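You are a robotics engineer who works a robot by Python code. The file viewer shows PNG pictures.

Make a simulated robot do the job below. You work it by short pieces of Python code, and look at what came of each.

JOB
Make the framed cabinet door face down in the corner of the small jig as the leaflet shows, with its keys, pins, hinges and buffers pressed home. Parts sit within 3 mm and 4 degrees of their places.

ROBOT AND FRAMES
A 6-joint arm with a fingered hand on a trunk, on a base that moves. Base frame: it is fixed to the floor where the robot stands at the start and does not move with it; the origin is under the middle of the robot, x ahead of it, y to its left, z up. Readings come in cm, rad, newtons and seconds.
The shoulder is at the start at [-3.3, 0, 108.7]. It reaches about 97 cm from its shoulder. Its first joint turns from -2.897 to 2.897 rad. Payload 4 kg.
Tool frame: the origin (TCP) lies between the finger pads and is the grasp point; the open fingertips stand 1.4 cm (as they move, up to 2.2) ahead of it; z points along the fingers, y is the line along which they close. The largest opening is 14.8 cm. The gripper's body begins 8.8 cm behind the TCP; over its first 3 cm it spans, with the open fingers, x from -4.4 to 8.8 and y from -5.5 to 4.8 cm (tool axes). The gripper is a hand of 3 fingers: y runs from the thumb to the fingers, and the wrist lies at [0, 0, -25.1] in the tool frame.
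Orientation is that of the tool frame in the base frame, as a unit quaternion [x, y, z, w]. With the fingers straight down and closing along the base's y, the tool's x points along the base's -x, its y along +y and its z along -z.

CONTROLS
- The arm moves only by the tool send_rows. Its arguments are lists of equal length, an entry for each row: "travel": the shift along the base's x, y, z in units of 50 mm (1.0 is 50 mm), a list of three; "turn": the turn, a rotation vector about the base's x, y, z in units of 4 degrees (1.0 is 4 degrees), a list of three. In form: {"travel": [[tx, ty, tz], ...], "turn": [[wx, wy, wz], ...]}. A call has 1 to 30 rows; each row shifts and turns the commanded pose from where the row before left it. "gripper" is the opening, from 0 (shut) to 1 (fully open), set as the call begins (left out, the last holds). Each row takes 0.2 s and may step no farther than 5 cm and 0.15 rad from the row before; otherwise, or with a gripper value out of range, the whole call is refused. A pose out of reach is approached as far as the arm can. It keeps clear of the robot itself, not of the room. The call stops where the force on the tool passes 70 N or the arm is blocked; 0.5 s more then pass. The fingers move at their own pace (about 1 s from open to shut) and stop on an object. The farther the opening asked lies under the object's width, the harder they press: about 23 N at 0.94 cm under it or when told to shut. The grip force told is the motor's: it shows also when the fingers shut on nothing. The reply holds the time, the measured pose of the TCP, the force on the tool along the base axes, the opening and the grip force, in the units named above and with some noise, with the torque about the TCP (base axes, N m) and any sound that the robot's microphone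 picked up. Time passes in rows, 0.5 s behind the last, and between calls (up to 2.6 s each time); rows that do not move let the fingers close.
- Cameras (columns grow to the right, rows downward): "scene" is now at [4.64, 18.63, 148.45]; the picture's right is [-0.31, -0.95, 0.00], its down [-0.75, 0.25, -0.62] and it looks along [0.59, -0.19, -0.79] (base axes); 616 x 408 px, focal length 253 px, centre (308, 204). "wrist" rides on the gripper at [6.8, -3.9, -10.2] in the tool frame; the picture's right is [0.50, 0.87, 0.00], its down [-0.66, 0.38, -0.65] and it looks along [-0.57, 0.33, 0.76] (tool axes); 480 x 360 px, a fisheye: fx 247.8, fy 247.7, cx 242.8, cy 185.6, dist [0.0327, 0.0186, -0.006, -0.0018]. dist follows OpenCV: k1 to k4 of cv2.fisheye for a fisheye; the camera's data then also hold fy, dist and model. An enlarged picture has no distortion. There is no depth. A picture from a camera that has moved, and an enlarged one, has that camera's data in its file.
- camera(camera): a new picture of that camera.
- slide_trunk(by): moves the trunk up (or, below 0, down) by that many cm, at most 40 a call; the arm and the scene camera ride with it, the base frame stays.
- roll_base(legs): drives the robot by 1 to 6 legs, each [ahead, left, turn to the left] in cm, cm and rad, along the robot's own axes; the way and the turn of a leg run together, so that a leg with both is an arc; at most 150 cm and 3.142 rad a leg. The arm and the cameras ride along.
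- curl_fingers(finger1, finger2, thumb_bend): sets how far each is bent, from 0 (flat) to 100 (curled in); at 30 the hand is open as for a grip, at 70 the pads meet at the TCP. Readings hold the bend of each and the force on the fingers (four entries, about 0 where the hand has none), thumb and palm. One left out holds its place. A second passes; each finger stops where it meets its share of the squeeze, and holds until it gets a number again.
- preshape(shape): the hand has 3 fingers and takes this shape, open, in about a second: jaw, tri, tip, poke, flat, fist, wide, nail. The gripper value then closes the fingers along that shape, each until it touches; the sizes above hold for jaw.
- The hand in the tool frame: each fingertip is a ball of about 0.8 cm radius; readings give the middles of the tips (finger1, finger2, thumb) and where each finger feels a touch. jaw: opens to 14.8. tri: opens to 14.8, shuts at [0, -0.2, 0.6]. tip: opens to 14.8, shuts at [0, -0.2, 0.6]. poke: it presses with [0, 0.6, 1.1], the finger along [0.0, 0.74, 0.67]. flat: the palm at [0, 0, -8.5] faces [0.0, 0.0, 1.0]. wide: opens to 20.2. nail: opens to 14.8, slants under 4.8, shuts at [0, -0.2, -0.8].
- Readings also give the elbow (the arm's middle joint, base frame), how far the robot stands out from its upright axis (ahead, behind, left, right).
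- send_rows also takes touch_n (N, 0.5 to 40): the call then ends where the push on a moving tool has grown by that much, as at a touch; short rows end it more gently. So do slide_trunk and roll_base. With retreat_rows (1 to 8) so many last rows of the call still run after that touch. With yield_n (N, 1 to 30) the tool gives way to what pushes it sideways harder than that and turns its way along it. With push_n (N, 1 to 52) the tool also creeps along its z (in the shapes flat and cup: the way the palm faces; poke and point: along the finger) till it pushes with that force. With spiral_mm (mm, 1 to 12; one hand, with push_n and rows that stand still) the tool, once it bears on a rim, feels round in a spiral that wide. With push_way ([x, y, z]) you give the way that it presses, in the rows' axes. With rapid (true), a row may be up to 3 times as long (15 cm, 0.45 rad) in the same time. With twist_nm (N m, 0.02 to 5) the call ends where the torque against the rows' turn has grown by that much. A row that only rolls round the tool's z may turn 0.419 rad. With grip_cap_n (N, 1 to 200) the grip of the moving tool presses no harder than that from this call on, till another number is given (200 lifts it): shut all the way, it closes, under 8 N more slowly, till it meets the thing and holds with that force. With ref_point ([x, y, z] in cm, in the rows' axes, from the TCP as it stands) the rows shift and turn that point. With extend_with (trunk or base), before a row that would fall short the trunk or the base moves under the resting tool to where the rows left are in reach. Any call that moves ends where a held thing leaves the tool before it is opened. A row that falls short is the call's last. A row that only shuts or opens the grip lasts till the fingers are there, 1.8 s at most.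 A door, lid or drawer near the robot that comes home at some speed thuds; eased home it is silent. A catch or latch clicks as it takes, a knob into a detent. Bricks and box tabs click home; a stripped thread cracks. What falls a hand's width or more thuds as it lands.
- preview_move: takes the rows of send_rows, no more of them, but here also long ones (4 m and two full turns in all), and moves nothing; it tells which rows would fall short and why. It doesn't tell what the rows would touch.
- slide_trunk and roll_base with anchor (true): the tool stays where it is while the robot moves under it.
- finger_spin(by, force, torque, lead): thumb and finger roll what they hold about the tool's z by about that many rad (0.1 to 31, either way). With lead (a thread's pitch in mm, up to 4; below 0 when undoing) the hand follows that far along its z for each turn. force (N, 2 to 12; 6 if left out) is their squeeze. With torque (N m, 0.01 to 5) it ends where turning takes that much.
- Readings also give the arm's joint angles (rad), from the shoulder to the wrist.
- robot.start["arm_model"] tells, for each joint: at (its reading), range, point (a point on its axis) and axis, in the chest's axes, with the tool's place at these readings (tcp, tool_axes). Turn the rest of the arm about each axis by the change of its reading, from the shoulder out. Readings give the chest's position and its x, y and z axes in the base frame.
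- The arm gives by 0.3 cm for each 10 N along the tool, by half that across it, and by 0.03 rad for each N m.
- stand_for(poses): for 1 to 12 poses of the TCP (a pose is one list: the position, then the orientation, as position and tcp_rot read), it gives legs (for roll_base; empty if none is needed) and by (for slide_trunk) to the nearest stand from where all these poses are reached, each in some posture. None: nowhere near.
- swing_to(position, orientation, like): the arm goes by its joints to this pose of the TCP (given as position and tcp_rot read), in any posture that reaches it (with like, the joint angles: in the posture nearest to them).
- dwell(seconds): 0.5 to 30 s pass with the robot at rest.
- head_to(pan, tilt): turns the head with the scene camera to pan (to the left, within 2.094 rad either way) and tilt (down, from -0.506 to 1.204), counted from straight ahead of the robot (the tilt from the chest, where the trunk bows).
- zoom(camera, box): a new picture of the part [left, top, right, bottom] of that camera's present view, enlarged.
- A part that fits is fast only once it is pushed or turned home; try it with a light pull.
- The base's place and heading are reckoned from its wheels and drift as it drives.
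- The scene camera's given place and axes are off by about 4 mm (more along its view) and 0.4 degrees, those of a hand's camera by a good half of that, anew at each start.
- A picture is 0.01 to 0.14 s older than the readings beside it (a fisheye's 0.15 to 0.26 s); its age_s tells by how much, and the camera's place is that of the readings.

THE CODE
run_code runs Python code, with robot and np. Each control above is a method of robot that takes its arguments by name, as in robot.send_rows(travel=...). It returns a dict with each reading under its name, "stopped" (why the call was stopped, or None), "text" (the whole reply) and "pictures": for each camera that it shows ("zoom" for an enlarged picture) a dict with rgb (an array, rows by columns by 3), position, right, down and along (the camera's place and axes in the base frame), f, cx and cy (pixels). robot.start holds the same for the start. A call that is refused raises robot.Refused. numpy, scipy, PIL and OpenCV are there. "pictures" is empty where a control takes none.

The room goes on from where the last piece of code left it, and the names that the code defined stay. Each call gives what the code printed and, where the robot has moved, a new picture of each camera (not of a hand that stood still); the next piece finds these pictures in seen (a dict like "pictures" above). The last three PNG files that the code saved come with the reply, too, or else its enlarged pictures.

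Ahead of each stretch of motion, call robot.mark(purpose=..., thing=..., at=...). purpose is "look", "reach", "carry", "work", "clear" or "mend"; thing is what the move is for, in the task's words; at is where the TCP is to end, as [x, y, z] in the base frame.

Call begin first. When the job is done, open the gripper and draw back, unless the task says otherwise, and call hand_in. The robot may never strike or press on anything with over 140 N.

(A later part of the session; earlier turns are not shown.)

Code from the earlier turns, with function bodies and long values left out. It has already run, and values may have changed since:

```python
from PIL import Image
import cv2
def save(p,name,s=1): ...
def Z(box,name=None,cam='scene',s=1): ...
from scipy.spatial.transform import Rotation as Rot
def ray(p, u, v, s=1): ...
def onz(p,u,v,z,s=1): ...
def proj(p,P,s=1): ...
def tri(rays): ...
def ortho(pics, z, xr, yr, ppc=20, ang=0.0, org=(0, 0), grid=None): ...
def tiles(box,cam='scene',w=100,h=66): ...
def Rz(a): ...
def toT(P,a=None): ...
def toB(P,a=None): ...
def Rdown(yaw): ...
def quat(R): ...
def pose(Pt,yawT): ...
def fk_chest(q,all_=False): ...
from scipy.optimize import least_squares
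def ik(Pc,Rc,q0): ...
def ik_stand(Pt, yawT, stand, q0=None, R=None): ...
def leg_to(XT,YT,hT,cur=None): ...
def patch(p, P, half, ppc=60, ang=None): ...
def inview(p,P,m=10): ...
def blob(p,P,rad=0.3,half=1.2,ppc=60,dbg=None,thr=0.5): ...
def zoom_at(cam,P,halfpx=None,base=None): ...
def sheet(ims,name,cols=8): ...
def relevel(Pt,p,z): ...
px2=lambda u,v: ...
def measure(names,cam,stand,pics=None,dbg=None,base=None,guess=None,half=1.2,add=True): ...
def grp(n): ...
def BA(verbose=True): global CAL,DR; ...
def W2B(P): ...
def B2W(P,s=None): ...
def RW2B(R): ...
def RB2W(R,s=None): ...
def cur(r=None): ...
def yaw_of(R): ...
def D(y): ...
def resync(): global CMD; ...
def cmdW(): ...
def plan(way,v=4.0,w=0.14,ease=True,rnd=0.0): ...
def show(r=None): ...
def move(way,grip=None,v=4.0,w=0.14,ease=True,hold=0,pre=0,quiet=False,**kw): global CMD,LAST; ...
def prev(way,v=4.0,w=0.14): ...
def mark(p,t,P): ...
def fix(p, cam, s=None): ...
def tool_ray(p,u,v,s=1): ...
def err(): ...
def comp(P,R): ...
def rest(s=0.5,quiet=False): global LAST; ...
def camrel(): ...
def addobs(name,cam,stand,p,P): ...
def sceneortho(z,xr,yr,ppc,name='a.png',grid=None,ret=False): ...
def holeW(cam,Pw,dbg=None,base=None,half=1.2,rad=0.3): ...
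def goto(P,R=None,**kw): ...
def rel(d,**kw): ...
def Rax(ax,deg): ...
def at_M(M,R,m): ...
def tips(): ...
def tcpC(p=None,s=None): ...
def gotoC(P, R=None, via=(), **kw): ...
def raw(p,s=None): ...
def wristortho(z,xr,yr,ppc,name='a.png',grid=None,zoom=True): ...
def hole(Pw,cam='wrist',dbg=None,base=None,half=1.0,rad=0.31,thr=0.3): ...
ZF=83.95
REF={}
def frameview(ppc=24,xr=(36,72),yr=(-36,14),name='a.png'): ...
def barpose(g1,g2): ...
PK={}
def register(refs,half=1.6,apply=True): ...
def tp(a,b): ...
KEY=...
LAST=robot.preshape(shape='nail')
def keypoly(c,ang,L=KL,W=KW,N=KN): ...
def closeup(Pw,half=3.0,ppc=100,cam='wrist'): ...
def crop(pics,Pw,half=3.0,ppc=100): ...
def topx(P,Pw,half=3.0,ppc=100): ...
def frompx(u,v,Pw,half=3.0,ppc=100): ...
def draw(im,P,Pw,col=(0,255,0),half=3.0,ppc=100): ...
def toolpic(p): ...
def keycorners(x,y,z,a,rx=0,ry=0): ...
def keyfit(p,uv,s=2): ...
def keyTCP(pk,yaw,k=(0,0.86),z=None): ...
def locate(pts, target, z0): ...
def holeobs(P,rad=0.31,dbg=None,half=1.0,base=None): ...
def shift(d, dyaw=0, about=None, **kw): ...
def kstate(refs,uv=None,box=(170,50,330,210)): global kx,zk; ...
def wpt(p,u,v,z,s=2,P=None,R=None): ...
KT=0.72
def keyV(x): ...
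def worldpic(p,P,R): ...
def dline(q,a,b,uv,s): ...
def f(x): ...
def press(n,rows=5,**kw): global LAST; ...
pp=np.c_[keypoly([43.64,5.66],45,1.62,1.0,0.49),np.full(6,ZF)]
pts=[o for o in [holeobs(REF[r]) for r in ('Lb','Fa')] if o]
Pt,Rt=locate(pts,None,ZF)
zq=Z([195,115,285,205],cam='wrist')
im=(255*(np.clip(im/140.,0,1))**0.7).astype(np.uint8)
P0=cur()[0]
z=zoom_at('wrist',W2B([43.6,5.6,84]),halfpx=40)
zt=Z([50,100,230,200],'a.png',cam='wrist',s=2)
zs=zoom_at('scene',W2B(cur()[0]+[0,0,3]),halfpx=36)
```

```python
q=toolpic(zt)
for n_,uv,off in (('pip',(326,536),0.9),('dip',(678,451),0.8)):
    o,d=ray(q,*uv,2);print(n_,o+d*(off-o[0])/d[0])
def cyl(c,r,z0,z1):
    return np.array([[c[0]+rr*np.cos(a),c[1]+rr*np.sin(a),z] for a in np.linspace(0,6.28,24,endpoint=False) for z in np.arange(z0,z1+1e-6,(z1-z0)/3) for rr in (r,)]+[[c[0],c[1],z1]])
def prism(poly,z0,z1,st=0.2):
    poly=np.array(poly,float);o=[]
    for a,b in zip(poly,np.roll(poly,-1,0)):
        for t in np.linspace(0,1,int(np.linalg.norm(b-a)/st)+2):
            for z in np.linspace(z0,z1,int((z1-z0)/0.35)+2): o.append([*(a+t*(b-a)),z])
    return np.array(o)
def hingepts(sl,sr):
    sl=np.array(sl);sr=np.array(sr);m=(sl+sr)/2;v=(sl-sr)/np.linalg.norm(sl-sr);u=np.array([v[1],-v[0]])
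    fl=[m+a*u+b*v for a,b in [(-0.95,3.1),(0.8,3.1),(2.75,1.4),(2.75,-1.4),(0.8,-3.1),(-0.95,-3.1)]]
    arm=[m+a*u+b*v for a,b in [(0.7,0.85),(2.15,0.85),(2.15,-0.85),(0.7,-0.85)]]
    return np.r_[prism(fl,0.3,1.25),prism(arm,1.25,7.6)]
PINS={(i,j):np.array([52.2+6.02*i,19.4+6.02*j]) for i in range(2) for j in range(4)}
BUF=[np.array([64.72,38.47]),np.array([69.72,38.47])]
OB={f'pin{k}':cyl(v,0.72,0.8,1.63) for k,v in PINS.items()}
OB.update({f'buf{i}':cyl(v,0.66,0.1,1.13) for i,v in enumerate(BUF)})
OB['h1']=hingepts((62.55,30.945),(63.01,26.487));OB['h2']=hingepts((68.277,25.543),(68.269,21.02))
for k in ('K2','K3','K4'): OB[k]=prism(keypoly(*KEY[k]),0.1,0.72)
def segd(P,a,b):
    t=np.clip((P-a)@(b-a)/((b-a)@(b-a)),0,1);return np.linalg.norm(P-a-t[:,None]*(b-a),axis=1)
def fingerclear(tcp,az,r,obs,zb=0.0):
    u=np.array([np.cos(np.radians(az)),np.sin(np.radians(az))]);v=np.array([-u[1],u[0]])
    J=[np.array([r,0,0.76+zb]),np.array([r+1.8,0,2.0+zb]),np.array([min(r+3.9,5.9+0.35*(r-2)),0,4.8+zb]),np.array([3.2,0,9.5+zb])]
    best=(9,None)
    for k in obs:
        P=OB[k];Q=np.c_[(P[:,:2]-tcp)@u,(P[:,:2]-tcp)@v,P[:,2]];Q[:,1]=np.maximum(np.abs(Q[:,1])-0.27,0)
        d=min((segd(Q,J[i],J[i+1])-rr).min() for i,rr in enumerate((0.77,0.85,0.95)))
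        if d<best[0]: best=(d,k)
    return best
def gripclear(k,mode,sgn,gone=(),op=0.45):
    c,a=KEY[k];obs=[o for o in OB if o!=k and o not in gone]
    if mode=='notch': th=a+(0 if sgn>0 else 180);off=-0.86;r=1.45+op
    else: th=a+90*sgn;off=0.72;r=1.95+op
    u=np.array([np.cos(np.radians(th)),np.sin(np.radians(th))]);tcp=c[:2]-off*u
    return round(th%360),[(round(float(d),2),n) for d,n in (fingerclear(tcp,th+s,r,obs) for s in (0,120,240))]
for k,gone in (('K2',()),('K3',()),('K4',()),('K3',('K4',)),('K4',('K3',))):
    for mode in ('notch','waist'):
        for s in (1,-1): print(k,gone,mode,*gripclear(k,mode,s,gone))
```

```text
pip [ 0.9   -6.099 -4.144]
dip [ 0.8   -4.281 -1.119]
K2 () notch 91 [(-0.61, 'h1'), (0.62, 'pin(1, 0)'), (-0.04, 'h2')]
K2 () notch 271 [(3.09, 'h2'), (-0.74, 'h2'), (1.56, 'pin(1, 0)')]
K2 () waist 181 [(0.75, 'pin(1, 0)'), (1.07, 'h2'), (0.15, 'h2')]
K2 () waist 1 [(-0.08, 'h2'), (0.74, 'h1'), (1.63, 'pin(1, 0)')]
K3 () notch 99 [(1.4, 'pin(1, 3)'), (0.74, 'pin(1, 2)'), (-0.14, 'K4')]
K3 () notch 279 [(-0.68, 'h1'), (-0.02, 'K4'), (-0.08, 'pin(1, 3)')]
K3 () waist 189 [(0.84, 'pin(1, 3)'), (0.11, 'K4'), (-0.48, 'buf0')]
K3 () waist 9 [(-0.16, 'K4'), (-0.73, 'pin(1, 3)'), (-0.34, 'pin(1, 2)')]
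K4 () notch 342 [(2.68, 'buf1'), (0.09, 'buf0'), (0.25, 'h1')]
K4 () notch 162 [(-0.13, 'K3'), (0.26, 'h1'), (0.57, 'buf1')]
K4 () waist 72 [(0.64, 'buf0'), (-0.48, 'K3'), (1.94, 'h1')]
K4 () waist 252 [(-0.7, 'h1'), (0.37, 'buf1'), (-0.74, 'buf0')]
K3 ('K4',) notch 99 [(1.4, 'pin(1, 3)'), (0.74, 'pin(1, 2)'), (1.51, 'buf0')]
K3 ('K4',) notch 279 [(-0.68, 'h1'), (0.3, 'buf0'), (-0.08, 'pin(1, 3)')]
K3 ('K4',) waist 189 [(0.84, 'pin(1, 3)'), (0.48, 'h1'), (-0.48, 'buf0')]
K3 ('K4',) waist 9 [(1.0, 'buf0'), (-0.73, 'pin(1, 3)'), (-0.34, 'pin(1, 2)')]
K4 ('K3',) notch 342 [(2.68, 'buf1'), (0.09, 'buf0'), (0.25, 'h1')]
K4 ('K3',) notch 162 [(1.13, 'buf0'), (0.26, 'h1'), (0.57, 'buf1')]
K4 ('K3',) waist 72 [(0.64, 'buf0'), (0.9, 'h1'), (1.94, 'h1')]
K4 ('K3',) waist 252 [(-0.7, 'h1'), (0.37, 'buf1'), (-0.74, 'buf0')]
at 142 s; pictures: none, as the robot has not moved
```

```python
def fingerclear(tcp,az,r,obs,zb=0.0):
    u=np.array([np.cos(np.radians(az)),np.sin(np.radians(az))]);v=np.array([-u[1],u[0]])
    J=[np.array([r,0,0.74+zb]),np.array([r+2.15,0,1.3+zb]),np.array([6.1+0.6*(r-2.1),0,4.25+zb]),np.array([3.2,0,9.5+zb])]
    best=(9,None)
    for k in obs:
        P=OB[k];Q=np.c_[(P[:,:2]-tcp)@u,(P[:,:2]-tcp)@v,P[:,2]];Q[:,1]=np.maximum(np.abs(Q[:,1])-0.27,0)
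        d=min((segd(Q,J[i],J[i+1])-rr).min() for i,rr in enumerate((0.77,0.82,0.95)))
        if d<best[0]: best=(d,k)
    return best
def gripclear(k,mode,sgn,gone=(),op=0.4,dv=0):
    c,a=KEY[k];obs=[o for o in OB if o!=k and o not in gone]
    if mode=='notch': th=a+(0 if sgn>0 else 180);off=-0.86;r=1.42+op
    else: th=a+90*sgn;off=0.72;r=1.95+op
    u=np.array([np.cos(np.radians(th)),np.sin(np.radians(th))]);tcp=c[:2]+(0.86 if mode=='notch' else -0.72)*u
    return round(th%360),dv,tcp.round(2),[(round(float(d),2),n) for d,n in (fingerclear(tcp,th+dv+s,r,obs) for s in (0,120,240))]
for k,gone in (('K2',()),('K3',()),('K4',()),('K3',('K4',)),('K4',('K3',))):
    for mode in ('notch','waist'):
        for s in (1,-1):
            rs=[gripclear(k,mode,s,gone,dv=dv) for dv in range(-20,21,5)]
            b=max(rs,key=lambda r:min(x[0] for x in r[3])-0.01*abs(r[1]))
            if min(x[0] for x in b[3])>-0.15: print(k,gone,mode,*b,'| at 0',rs[4][3])
```

```text
K2 () notch 271 20 [63.7  20.11] [(2.43, 'h2'), (0.05, 'h2'), (0.09, 'pin(1, 0)')] | at 0 [(3.05, 'h2'), (-0.87, 'h2'), (1.47, 'pin(1, 0)')]
K2 () waist 181 5 [64.4  20.98] [(0.08, 'pin(1, 0)'), (0.86, 'h2'), (0.02, 'h2')] | at 0 [(0.29, 'pin(1, 0)'), (1.06, 'h2'), (-0.32, 'h2')]
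K4 () notch 342 -15 [66.84 34.83] [(3.16, 'buf1'), (0.64, 'buf0'), (0.09, 'h1')] | at 0 [(2.68, 'buf1'), (-0.36, 'buf0'), (-0.33, 'h1')]
K3 ('K4',) notch 99 -10 [61.61 36.23] [(1.37, 'buf0'), (0.93, 'pin(1, 2)'), (1.81, 'h1')] | at 0 [(1.4, 'pin(1, 3)'), (0.31, 'pin(1, 2)'), (1.51, 'buf0')]
K3 ('K4',) waist 189 15 [62.46 35.49] [(0.32, 'pin(1, 2)'), (1.35, 'h1'), (0.26, 'buf0')] | at 0 [(0.86, 'pin(1, 3)'), (0.19, 'h1'), (-0.64, 'buf0')]
K4 ('K3',) notch 342 -20 [66.84 34.83] [(3.31, 'buf1'), (0.58, 'buf1'), (0.4, 'h1')] | at 0 [(2.68, 'buf1'), (-0.36, 'buf0'), (-0.33, 'h1')]
K4 ('K3',) notch 162 15 [65.2  35.37] [(1.35, 'pin(1, 3)'), (1.05, 'h1'), (0.42, 'buf0')] | at 0 [(1.11, 'buf0'), (0.16, 'h1'), (0.0, 'buf1')]
K4 ('K3',) waist 72 0 [65.79 34.42] [(0.61, 'buf0'), (0.73, 'h1'), (1.94, 'h1')] | at 0 [(0.61, 'buf0'), (0.73, 'h1'), (1.94, 'h1')]
at 142 s; pictures: none, as the robot has not moved
```

```python
REF['Fa']=np.array([43.62,-4.66,ZF]);REF['Fb']=np.array([43.66,-18.72,ZF])
mark('reach','key',[64.3,21.0,83.6])
resync()
way=[([54,13,92],D(-160)),([63.5,20.3,92],D(-86)),([64.25,20.98,91],D(-85)),([64.25,20.98,86.3],D(-85))]
prev(way)
move(way,grip=2.9/14.8,hold=2,w=0.148);print(tcpC()[0])
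c,a=KEY['K2'];pics=closeup(c,4.5);im=crop(pics,c,4.5,80);im=np.clip(im*1.4,0,255).astype(np.uint8);draw(im,keypoly(c,a),c,half=4.5,ppc=80);Image.fromarray(im).save('a.png')
z=zoom_at('scene',W2B([64,22,86]),halfpx=36);save(z,'b.png',1.5)
```

```text
21 every row is in reach
fingertips at the last pose, as now bent (base frame): [[58.5, 36.6, 87.0], [59.6, 33.2, 87.0], [56.0, 33.9, 87.0]]
t=146.6 stop=None P=[64.07  20.744 86.09 ] yaw=-85.48 tilt=0.23 dcmd=[-0.18  -0.236 -0.21 ] F=[ 0.008 -0.825  0.3  ] T=[ 0.022  0.005 -0.01 ] w=2.76 gf=0.0
   tips [[1.93, 1.1, -0.79], [-2.02, 1.18, -0.77], [-0.05, -2.1, -0.82]] ff [0.0, 0.0, 0.0, 0.0, 0.0, 0.0] bend [67.0, 67.0, 56.0] q [-0.326, 0.574, 0.0, 1.674, -0.082, 0.742, 0.298]
   > mean force: [0.14, 0.21, -0.89]
   > joints allow a turn about the tool's z of: [2.618, -3.316]
[64.161 20.796 86.188]
at 147 s; pictures: scene, wrist, a.png, b.png
```

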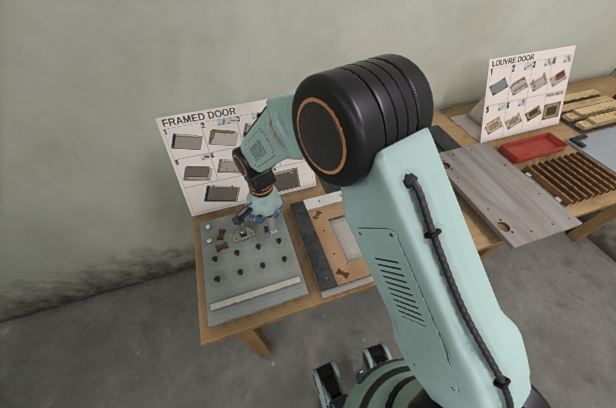

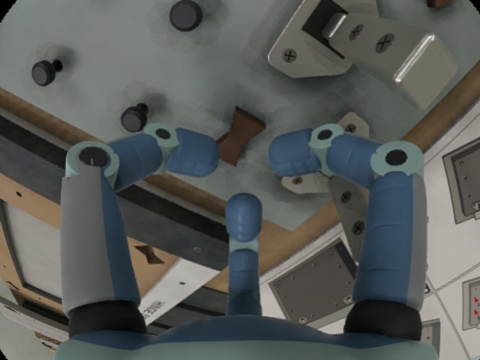

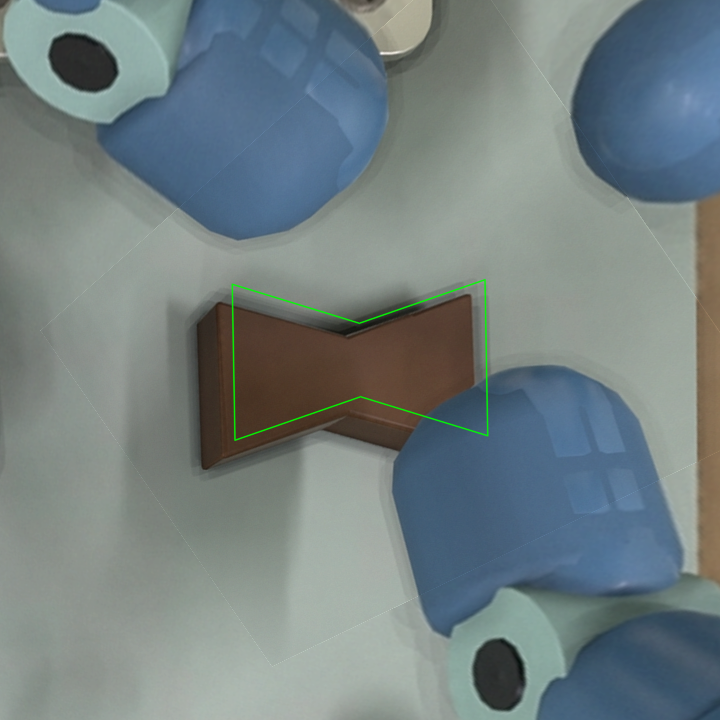

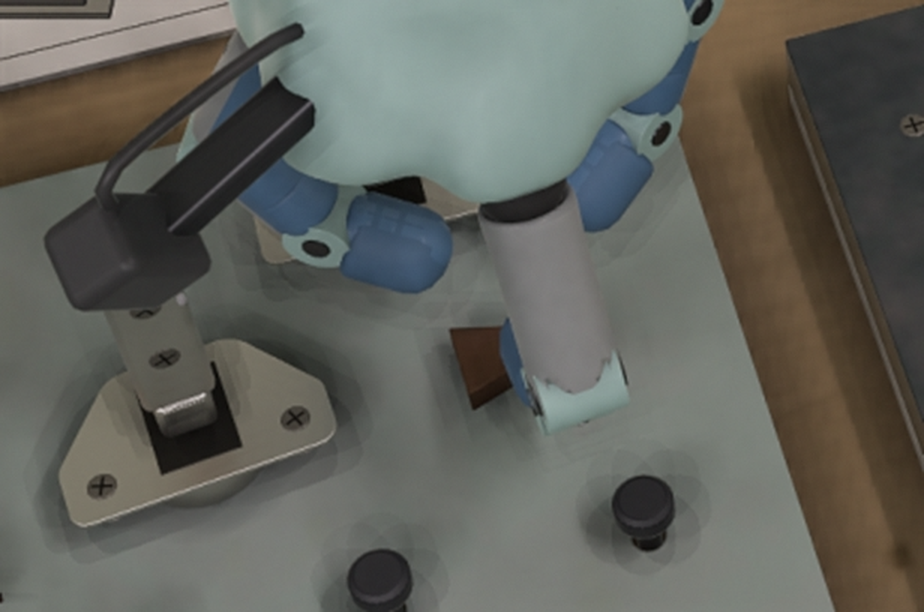

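```python
shift([0.05,0.2,-1.7],v=1.0,quiet=True)
shift([0,0,-1.4],v=0.2,ease=False,touch_n=2)
print(tcpC()[0])
Z([150,80,340,230],'b.png',cam='wrist',s=2);
```

```text
t=149.4 stop=stopped in row 7: the force on the tool changed by as much as was asked; the commanded pose now lies on the row's line, as far along as the tool got P=[64.183 21.046 83.6  ] yaw=-85.48 tilt=0.34 dcmd=[-0.117 -0.134  0.4  ] F=[0.825 0.008 0.5  ] T=[ 0.032 -0.038  0.02 ] w=2.9 gf=0.1
   tips [[1.92, 1.08, -0.85], [-2.0, 1.16, -0.82], [-0.05, -2.1, -0.82]] ff [0.1, 0.7, 0.0, 0.0, 0.1, 0.0] bend [67.0, 67.0, 56.0] q [-0.326, 0.625, 0.0, 1.669, -0.087, 0.696, 0.305]
   > touch: [-, [-1.56, 0.79, 0.07], -]
   > joints allow a turn about the tool's z of: [2.618, -3.316]
   > stopped in row 7: the force on the tool changed by as much as was asked; the commanded pose now lies on the row's line, as far along as the tool got
[64.329 21.056 83.518]
at 149 s; pictures: scene, wrist, b.png
```

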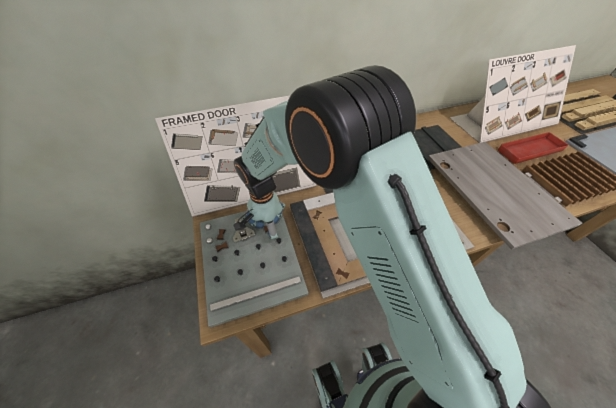

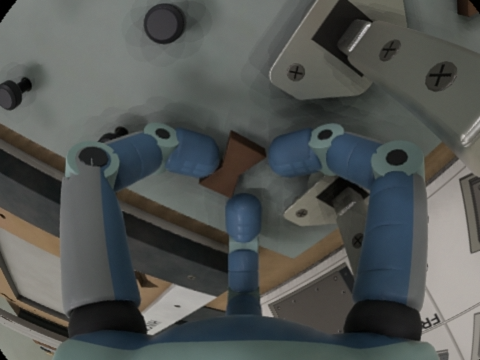

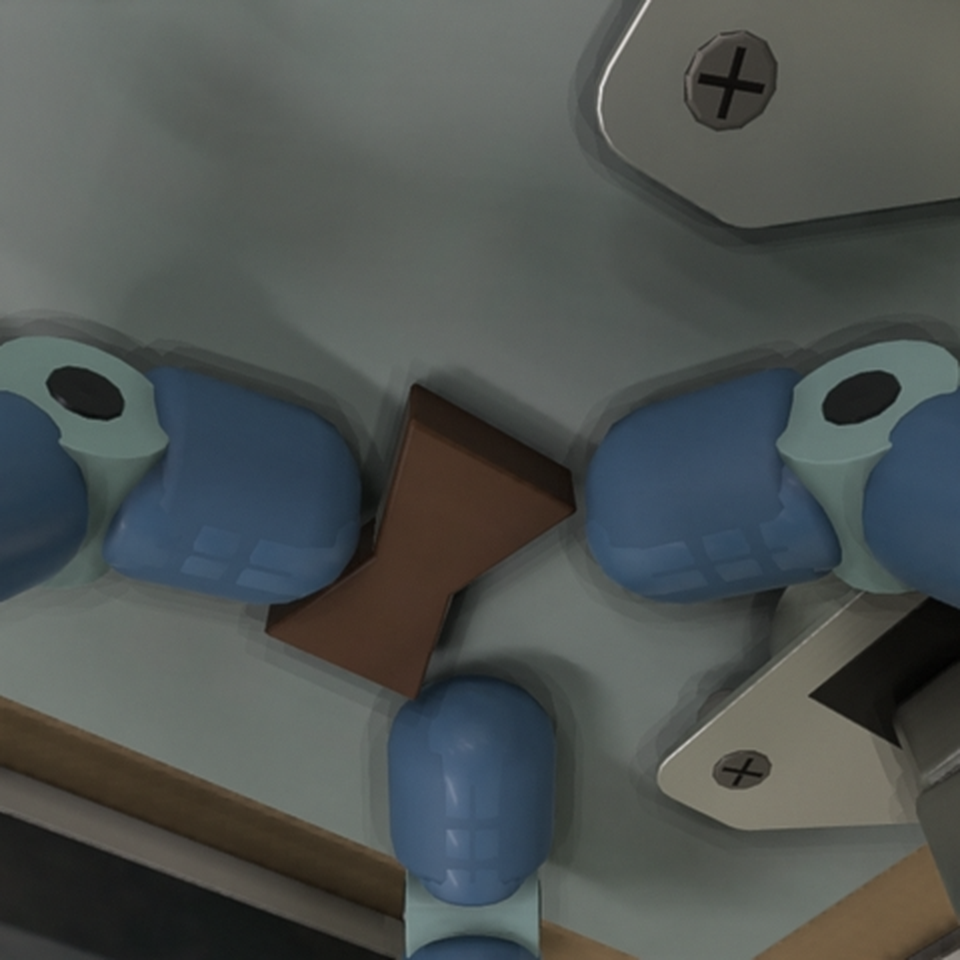

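```python
move([],grip=0,hold=4,grip_cap_n=5)
Z([170,100,320,220],'a.png',cam='wrist',s=1.5)
mark('carry','key',[43.7,-28.95,84.2])
shift([0,0,2.0],v=0.8,ease=False,hold=1)
zk=Z([190,110,310,230],'b.png',cam='wrist',s=2);
```

```text
t=150.7 stop=None P=[64.186 21.056 83.58 ] yaw=-85.48 tilt=0.23 dcmd=[ 0.002  0.01  -0.02 ] F=[ 0.584 -0.14  -0.4  ] T=[ 0.012  0.049 -0.04 ] w=2.15 gf=3.1
   tips [[1.56, 0.88, -0.94], [-1.28, 0.84, -1.02], [0.03, -1.94, -0.78]] ff [1.8, 0.4, 0.1, 0.0, 2.6, 0.1] bend [70.0, 72.0, 57.0] q [-0.326, 0.625, 0.0, 1.669, -0.087, 0.696, 0.305]
   > mean force: [-0.14, 0.03, 0.33]
   > touch: [[1.36, 0.3, -0.87], [-1.43, 0.2, -0.87], [0.22, -1.3, -0.72]]
   > joints allow a turn about the tool's z of: [2.618, -3.316]
t=151.9 stop=None P=[64.186 21.056 85.72 ] yaw=-85.48 tilt=0.23 dcmd=[0.002 0.01  0.12 ] F=[-0.254  1.089  1.   ] T=[ 0.    0.   -0.02] w=1.97 gf=5.0
   tips [[1.56, 0.88, -0.94], [-1.22, 0.64, -0.98], [-0.02, -1.8, -0.79]] ff [3.9, 1.0, 0.0, 0.1, 4.9, 0.0] bend [70.0, 72.0, 58.0] q [-0.328, 0.588, 0.0, 1.667, -0.084, 0.735, 0.302]
   > touch: [[1.4, 0.28, -0.67], [-1.31, 0.16, -0.9], [0.17, -1.28, -0.59]]
   > joints allow a turn about the tool's z of: [2.618, -3.316]
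at 152 s; pictures: scene, wrist, a.png, b.png
```

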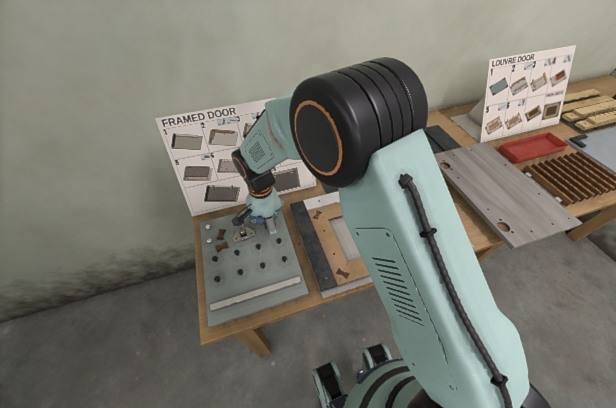

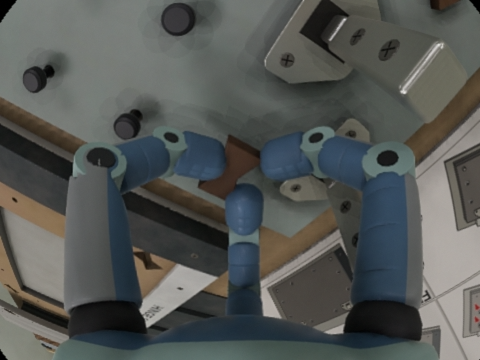

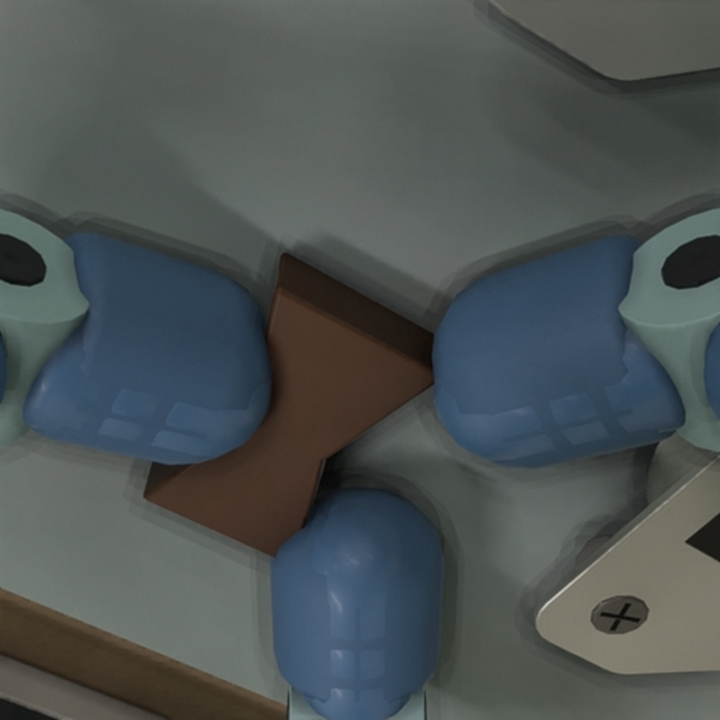

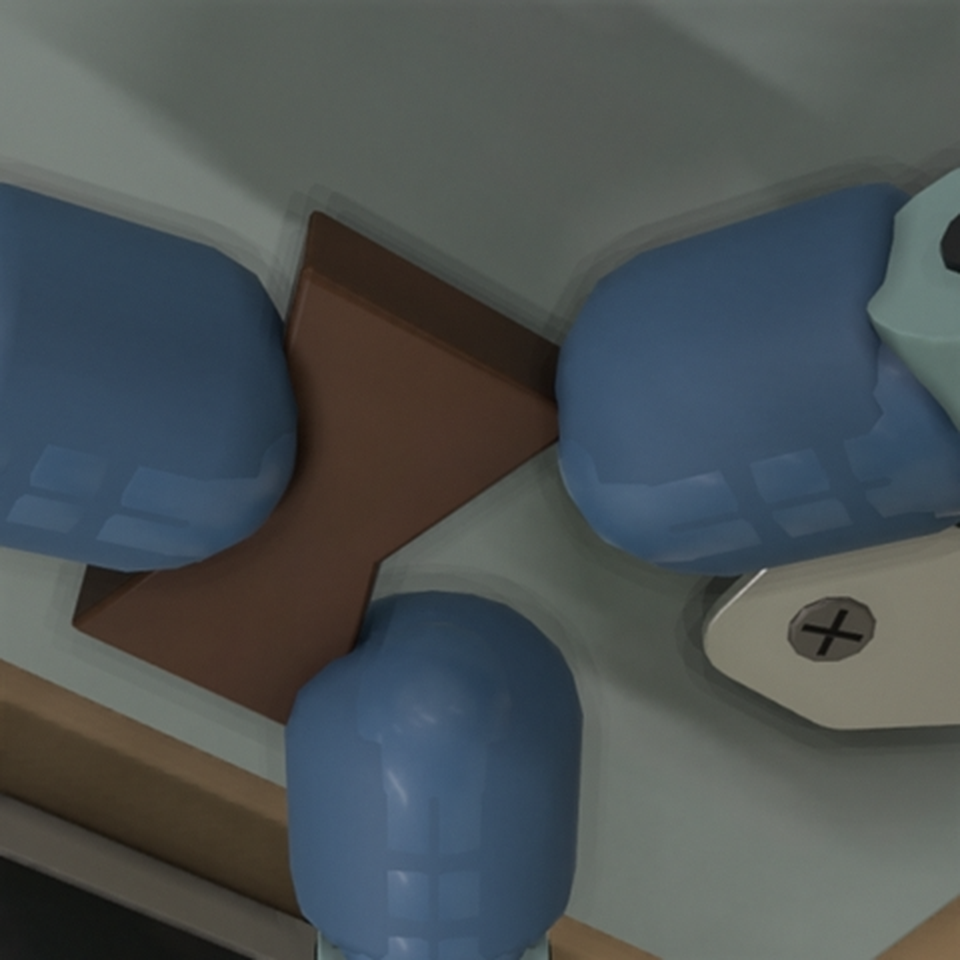

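```python
def keyVt(x):
    # tool frame: z points down, so the bottom is at +KT
    R=Rot.from_euler('ZYX',x[3:6],degrees=True).as_matrix()
    top=np.c_[keypoly([0,0],0),np.zeros(6)];bot=top+[0,0,KT]
    return top@R.T+x[:3],bot@R.T+x[:3]
def kfit(p,pts,lines,x0,s=2,pri=0.3):
    q=toolpic(p)
    def f(x):
        V=np.r_[keyVt(x)]
        return np.r_[np.concatenate([proj(q,V[i],s)[0]-uv for i,uv in pts]),[dline(q,V[i],V[j],uv,s) for i,j,uv in lines],pri*x[4:6]]
    r=least_squares(f,x0);print('kfit',r.x,np.abs(r.fun).max().round(1));return r.x
# vertices: 0(L,W) 1(0,N) 2(-L,W) 3(-L,-W) 4(0,-N) 5(L,-W); +6 for the bottom
kx6=kfit(zk,[(5,(306,266)),(11,(315,211)),(1,(381,563)),(3,(72,626))],[(5,0,(556,408)),(0,1,(556,440)),(3,2,(286,724)),(3,4,(150,573)),(11,6,(558,347)),(1,2,(355,648))],[0,-0.7,-0.7,0,0,0])
print(np.r_[keyVt(kx6)][6:])
```

```text
kfit [-0.016 -0.721 -0.784  1.448 -1.221 -2.977] 2.4
[[ 1.523  0.33  -0.083]
 [-0.044 -0.224 -0.089]
 [-1.635  0.25  -0.15 ]
 [-1.588 -1.697 -0.049]
 [-0.021 -1.143 -0.042]
 [ 1.57  -1.617  0.019]]
at 152 s; pictures: none, as the robot has not moved
```

```python
def pocket(P,dbg=None):
    z=zoom_at('scene',W2B(P));im=crop([fix(z,'scene')],P,2.6,60);g=cv2.GaussianBlur(im[...,0].astype(np.float32),(0,0),1)
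    bg=np.percentile(g,75);fg=np.percentile(g,8);m=(g<bg-(bg-fg)*0.3).astype(np.uint8)
    m=cv2.morphologyEx(m,cv2.MORPH_OPEN,np.ones((5,5),np.uint8));n_,lab=cv2.connectedComponents(m);l=lab[156,156];m=(lab==l).astype(np.uint8)
    M=cv2.moments(m,True);c=frompx(M['m10']/M['m00'],M['m01']/M['m00'],P,2.6,60)
    a=0.5*np.arctan2(2*M['mu11'],M['mu20']-M['mu02']);az=np.degrees(np.arctan2(-np.cos(a),-np.sin(a)))%180
    if dbg is not None:
        draw(im,keypoly(c,az,1.62,1.0,0.49),P,half=2.6,ppc=60);dbg.append(im)
    return c,az,M['m00']/3600
dbg=[]
for k in ('FL','BL','FR','BR'): print(k,pocket(PK[k],dbg))
sheet(dbg,'a.png',4)
for k in ('Ha','Hb','La','Lb','Fa','Fb','Ra','Rb'): print(k,hole(REF[k],'scene'),REF[k])
```

```text
FL (array([43.599,  5.61 , 83.95 ]), np.float64(44.253305625801744), 5.364722222222222)
BL (array([63.777,  5.658, 83.95 ]), np.float64(135.24413430679593), 5.285277777777778)
FR (array([ 43.369, -29.686,  83.95 ]), np.float64(146.65211919949866), 14.457777777777778)
BR (array([ 63.94 , -28.181,  83.95 ]), np.float64(171.13647194890274), 18.608333333333334)
Ha None [63.811 -4.633 83.95 ]
Hb [ 64.699 -17.625  83.95 ] [ 63.847 -18.681  83.95 ]
La [57.712  5.632 83.95 ] [57.744  5.631 83.95 ]
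Lb [49.691  5.614 83.95 ] [49.716  5.621 83.95 ]
Fa None [43.62 -4.66 83.95]
Fb [ 42.791 -20.118  83.95 ] [ 43.66 -18.72  83.95]
Ra [ 57.201 -27.991  83.95 ] [ 57.813 -28.95   83.95 ]
Rb None [ 49.784 -28.95   83.95 ]
at 152 s; pictures: a.png
```

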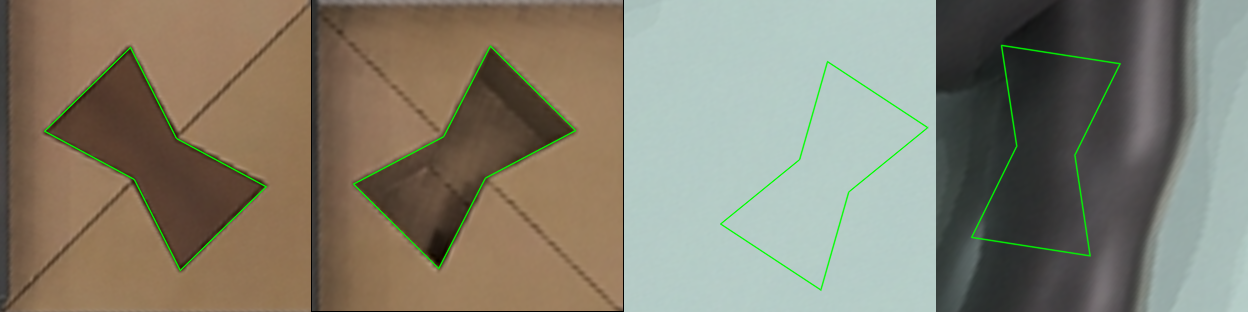

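```python
PK['FR']=np.array([43.68,-28.98,ZF]);PK['BR']=np.array([63.87,-28.97,ZF]);PK['BL']=np.array([63.80,5.65,ZF])
G=keyTCP(PK['FR'],-43.55,k=kx6[:2],z=85.8);print(G)
resync()
way=[([63.5,19.5,86.8],D(-85)),([60,10,87],D(-80)),([46,-23,86.6],D(-46)),(G,D(-43.55))]
prev(way,v=3)
move(way,v=3,hold=2)
dbg=[];pts=[o for o in [holeobs(REF[r],dbg=dbg) for r in ('Rb','Ra','Fb','Hb')] if o];print([p[0] for p in pts]);sheet(dbg,'a.png')
zk=Z([170,70,330,230],'b.png',cam='wrist',s=2);
print(pocket(PK['BR']),[hole(REF[k],'scene') for k in ('Fb','Ra','Rb','Hb')])
```

```text
[ 44.165 -28.447  85.8  ]
20 every row is in reach
fingertips at the last pose, as now bent (base frame): [[49.1, -16.6, 86.6], [51.4, -18.1, 86.7], [49.1, -19.7, 86.5]]
t=156.4 stop=None P=[ 44.383 -28.363  85.67 ] yaw=-43.47 tilt=0.26 dcmd=[ 0.219  0.083 -0.13 ] F=[-0.167 -0.268  0.   ] T=[ 0.012  0.007 -0.01 ] w=2.01 gf=4.8
   tips [[1.5, 0.91, -0.93], [-1.26, 0.8, -0.95], [-0.02, -1.8, -0.79]] ff [4.2, 1.2, 0.1, 0.0, 5.6, 0.1] bend [70.0, 72.0, 58.0] q [0.812, 0.469, 0.0, 1.997, 0.209, 0.576, -1.799]
   > mean force: [-0.12, 0.15, -0.53]
   > touch: [[1.33, 0.45, -0.96], [-1.37, 0.08, -0.85], [0.24, -1.3, -0.58]]
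   > joints allow a turn about the tool's z of: [4.712, -1.222]
[array([ 57.813, -28.95 ,  83.95 ]), array([ 43.66, -18.72,  83.95])]
(array([ 63.855, -28.987,  83.95 ]), np.float64(45.39384577416507), 5.252222222222223) [array([ 43.645, -18.735,  83.95 ]), array([ 57.798, -28.988,  83.95 ]), array([ 49.767, -28.989,  83.95 ]), array([ 63.827, -18.685,  83.95 ])]
at 156 s; pictures: scene, wrist, a.png, b.png
```

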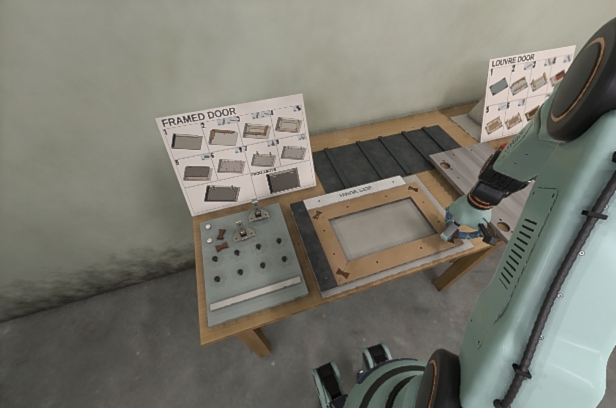

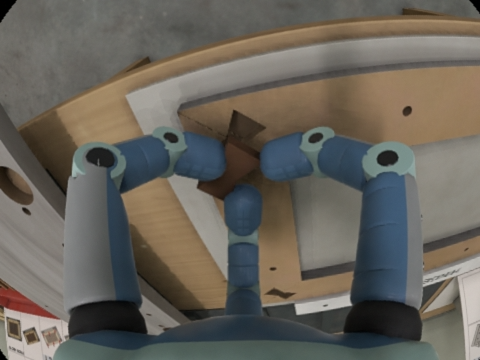

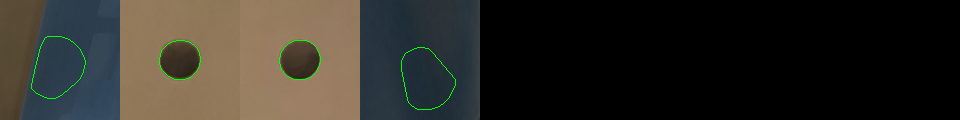

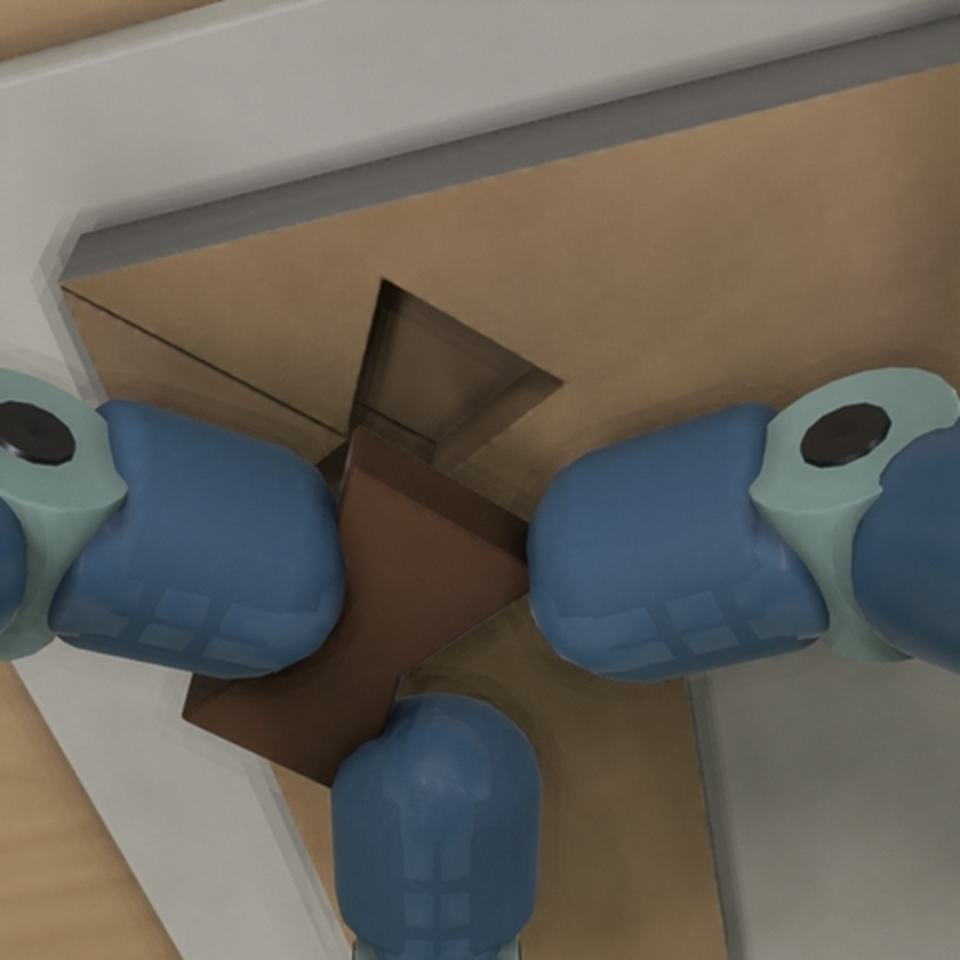

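```python
for k,v in {'Fb':(43.645,-18.735),'Ra':(57.798,-28.988),'Rb':(49.767,-28.989),'Hb':(63.827,-18.685),'La':(57.712,5.632),'Lb':(49.691,5.614),'Fa':(43.60,-4.675),'Ha':(63.79,-4.64)}.items(): REF[k]=np.array([*v,ZF])
PK['FR']=np.array([43.67,-29.0,ZF]);PK['BR']=np.array([63.855,-28.987,ZF])
kx6=kfit(zk,[(5,(351,466)),(11,(357,424)),(1,(401,677)),(3,(182,717))],[(5,0,(526,562)),(0,1,(526,592)),(3,2,(332,788)),(3,4,(238,680)),(11,6,(526,520)),(1,2,(383,733))],kx6)
def kreport(refs,extra=()):
    global Pt,Rt
    pts=[o for o in [holeobs(REF[r]) for r in refs] if o]+list(extra)
    Pt,Rt=locate(pts,None,ZF)
    V=np.r_[keyVt(kx6)]@Rt.T+Pt;B=V[6:];d=B[0]+B[5]-B[2]-B[3]
    c=B.mean(0);az=np.degrees(np.arctan2(d[1],d[0]))
    print(len(pts),'pts TCP',Pt,'key bottom centre',c,'az %.2f'%az,'lowest',B[:,2].min()-ZF);return c,az
c,az=kreport(['Ra','Fb'])
print([wpt(zk,*uv,ZF) for uv in ((383,278),(564,382),(60,286))]);print(keypoly(PK['FR'],135.1,1.62,1.0,0.49))
```

```text
kfit [-0.011 -0.752 -0.879  2.105 -0.591 -2.379] 3.4
locate dP [ 0.307 -0.189  0.084] dyaw -0.12 res mrad 0.0
2 pts TCP [ 44.523 -28.76   85.729] key bottom centre [ 44.04  -29.298  85.891] az 134.34 lowest 1.890502573096029
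[array([ 41.825, -28.577,  83.95 ]), array([ 43.258, -27.127,  83.95 ]), array([ 41.198, -31.525,  83.95 ])]
[[ 41.817 -28.565]
 [ 43.324 -29.347]
 [ 44.112 -30.852]
 [ 45.523 -29.435]
 [ 44.016 -28.653]
 [ 43.228 -27.148]]
at 156 s; pictures: 932_zoom.png, 934_zoom.png
```

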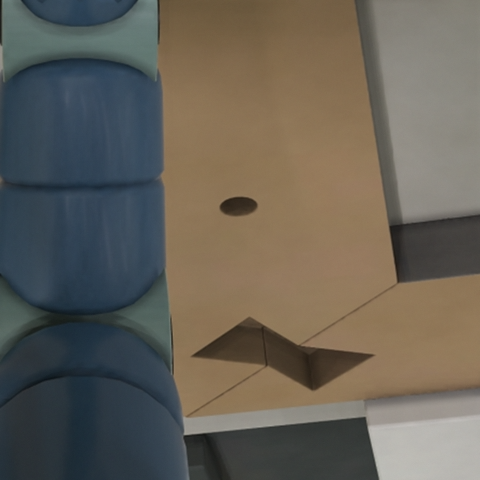

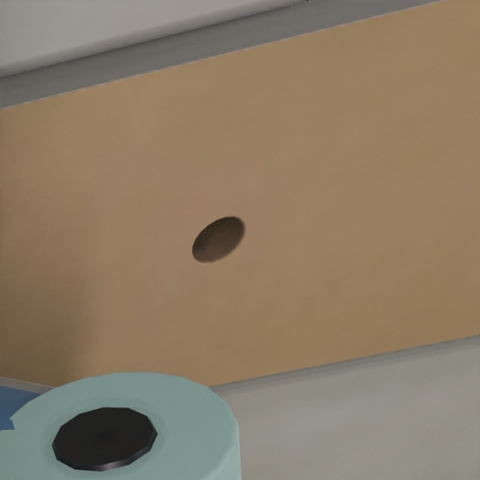

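```python
def kalign(pk,azt,refs,h=0.35,v=0.8):
    c,az=kreport(refs);da=(azt-az+90)%180-90
    shift([pk[0]-c[0],pk[1]-c[1],ZF+h-c[2]],da,about=kx6[:3],v=v,hold=2,quiet=True)
    return kreport(refs)
c,az=kalign(PK['FR'],135.1,['Ra','Fb'])
zk=Z([190,110,310,230],'b.png',cam='wrist',s=2);
```

```text
locate dP [ 0.307 -0.189  0.084] dyaw -0.12 res mrad 0.0
2 pts TCP [ 44.523 -28.761  85.729] key bottom centre [ 44.04  -29.298  85.891] az 134.34 lowest 1.8905130674842496
locate dP [ 0.293 -0.307  0.128] dyaw 0.09 res mrad 0.0
2 pts TCP [ 44.104 -28.61   84.141] key bottom centre [ 43.633 -29.157  84.304] az 135.54 lowest 0.30577393279456544
at 158 s; pictures: scene, wrist, b.png
```

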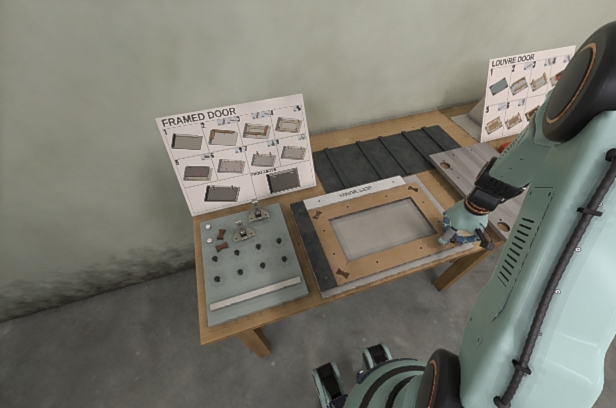

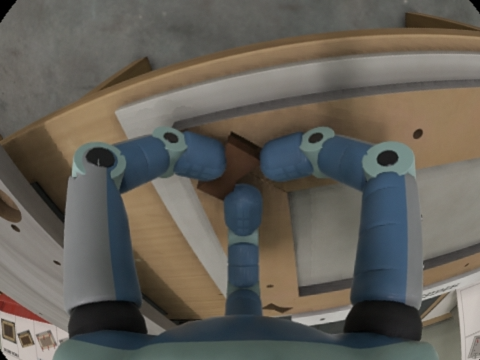

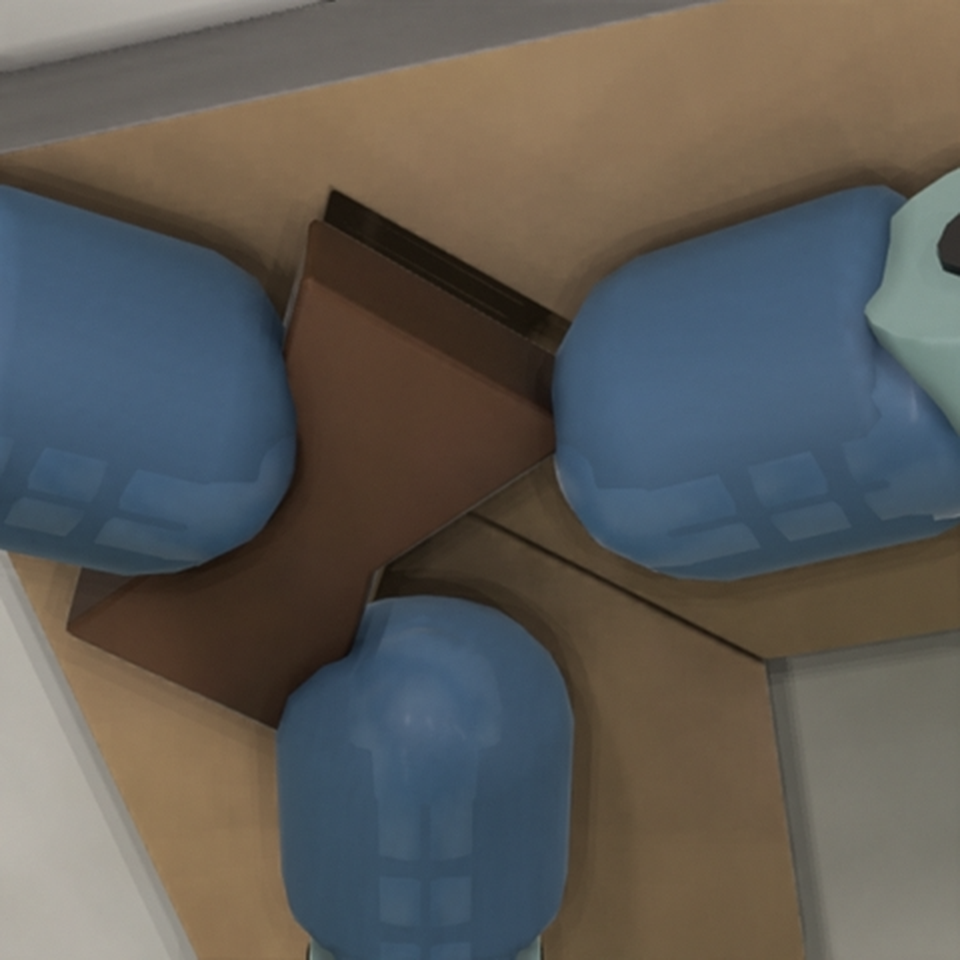

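```python
kx6=kfit(zk,[(5,(304,277)),(11,(313,220)),(1,(374,573)),(3,(66,631))],[(5,0,(553,416)),(0,1,(553,451)),(3,2,(277,730)),(11,6,(553,358)),(1,2,(349,654))],kx6)
c,az=kreport(['Ra','Fb'])
shift([PK['FR'][0]-c[0],PK['FR'][1]-c[1],-0.05],(135.1-az),about=kx6[:3],ease=False,quiet=True)
shift([0,0,-0.7],v=0.1,ease=False,touch_n=2.0)
rest(0.5,True)
c,az=kreport(['Ra','Fb'])
zk=Z([190,110,310,230],'b.png',cam='wrist',s=2);
```

```text
kfit [-0.07  -0.728 -0.814  2.178 -1.103 -2.735] 3.9
locate dP [ 0.293 -0.307  0.128] dyaw 0.09 res mrad 0.0
2 pts TCP [ 44.104 -28.61   84.141] key bottom centre [ 43.7   -29.18   84.239] az 135.47 lowest 0.22101897123346248
t=159.6 stop=stopped in row 4: the force on the tool changed by as much as was asked; the commanded pose now lies on the row's line, as far along as the tool got P=[ 43.811 -27.877  83.98 ] yaw=-43.00 tilt=0.32 dcmd=[0.049 0.089 0.521] F=[ 0.421 -0.82   0.3  ] T=[-0.015  0.024  0.   ] w=2.05 gf=4.7
   tips [[1.5, 0.91, -0.93], [-1.26, 0.8, -0.95], [0.02, -1.82, -0.95]] ff [4.5, 1.2, 0.0, 0.0, 6.3, 0.1] bend [71.0, 72.0, 57.0] q [0.805, 0.496, 0.0, 2.023, 0.225, 0.522, -1.82]
   > touch: [[1.31, 0.42, -0.87], [-1.39, 0.15, -0.88], [0.19, -1.3, -0.59]]
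   > joints allow a turn about the tool's z of: [4.712, -1.222]
   > stopped in row 4: the force on the tool changed by as much as was asked; the commanded pose now lies on the row's line, as far along as the tool got
locate dP [ 0.003 -0.361  0.104] dyaw -0.09 res mrad 0.0
1 pts TCP [ 43.765 -28.293  84.111] key bottom centre [ 43.354 -28.858  84.21 ] az 134.77 lowest 0.19046855414103447
at 160 s; pictures: scene, wrist, b.png
```

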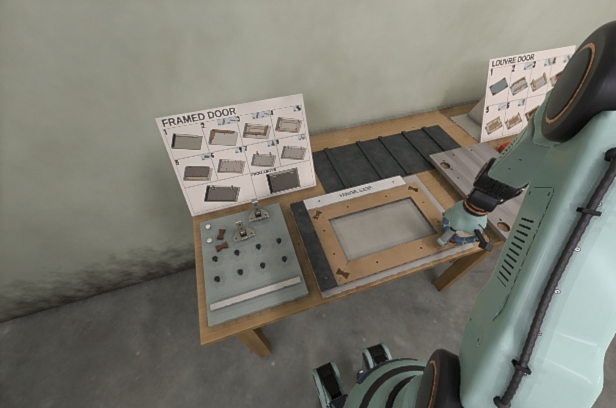

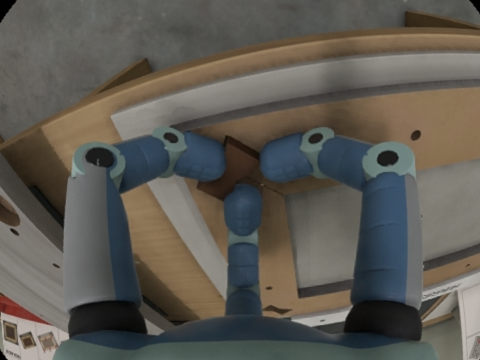

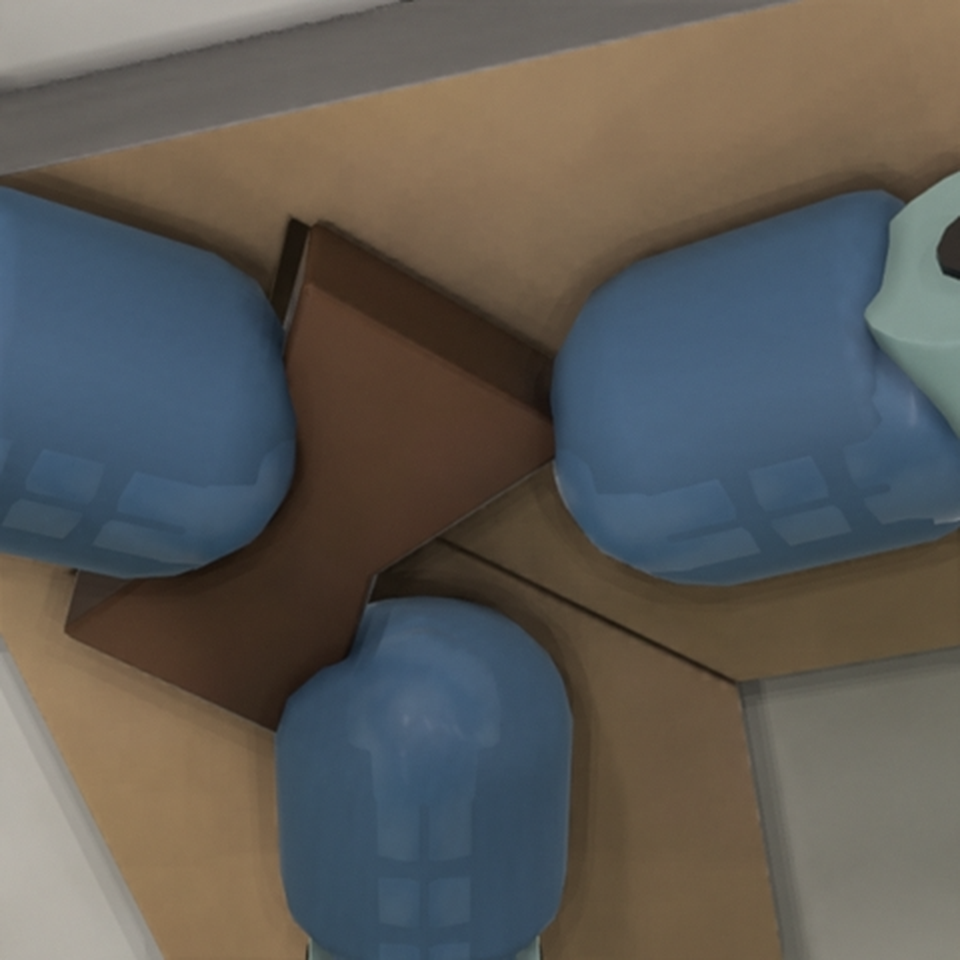

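```python
pc=keypoly(PK['FR'],135.1,1.62,1.0,0.49)
ex=[(np.r_[pc[0],ZF],zk,292,217,2),(np.array([46.19,-26.46,ZF]),zk,739,683,2)]
kx6=kfit(zk,[(5,(304,280)),(11,(313,223)),(1,(372,577)),(3,(65,632))],[(5,0,(553,422)),(0,1,(553,460)),(3,2,(276,733)),(11,6,(553,360)),(1,2,(349,656))],kx6)
c,az=kreport(['Ra','Fb'],ex)
print('corner offset',wpt(zk,313,223,ZF+0.03)-wpt(zk,292,217,ZF),'ideal',keypoly(PK['FR'],135.1)[0]-pc[0])
```

```text
kfit [-0.039 -0.746 -0.899  2.222 -0.155 -3.178] 3.3
locate dP [ 0.317 -0.411 -0.108] dyaw -0.12 res mrad 3.3
3 pts TCP [ 44.08  -28.343  83.899] key bottom centre [ 43.629 -28.887  84.083] az 134.69 lowest 0.08209192335249327
corner offset [0.052 0.119 0.03 ] ideal [ 0.046 -0.011]
at 160 s; pictures: 965_zoom.png, 967_zoom.png
```

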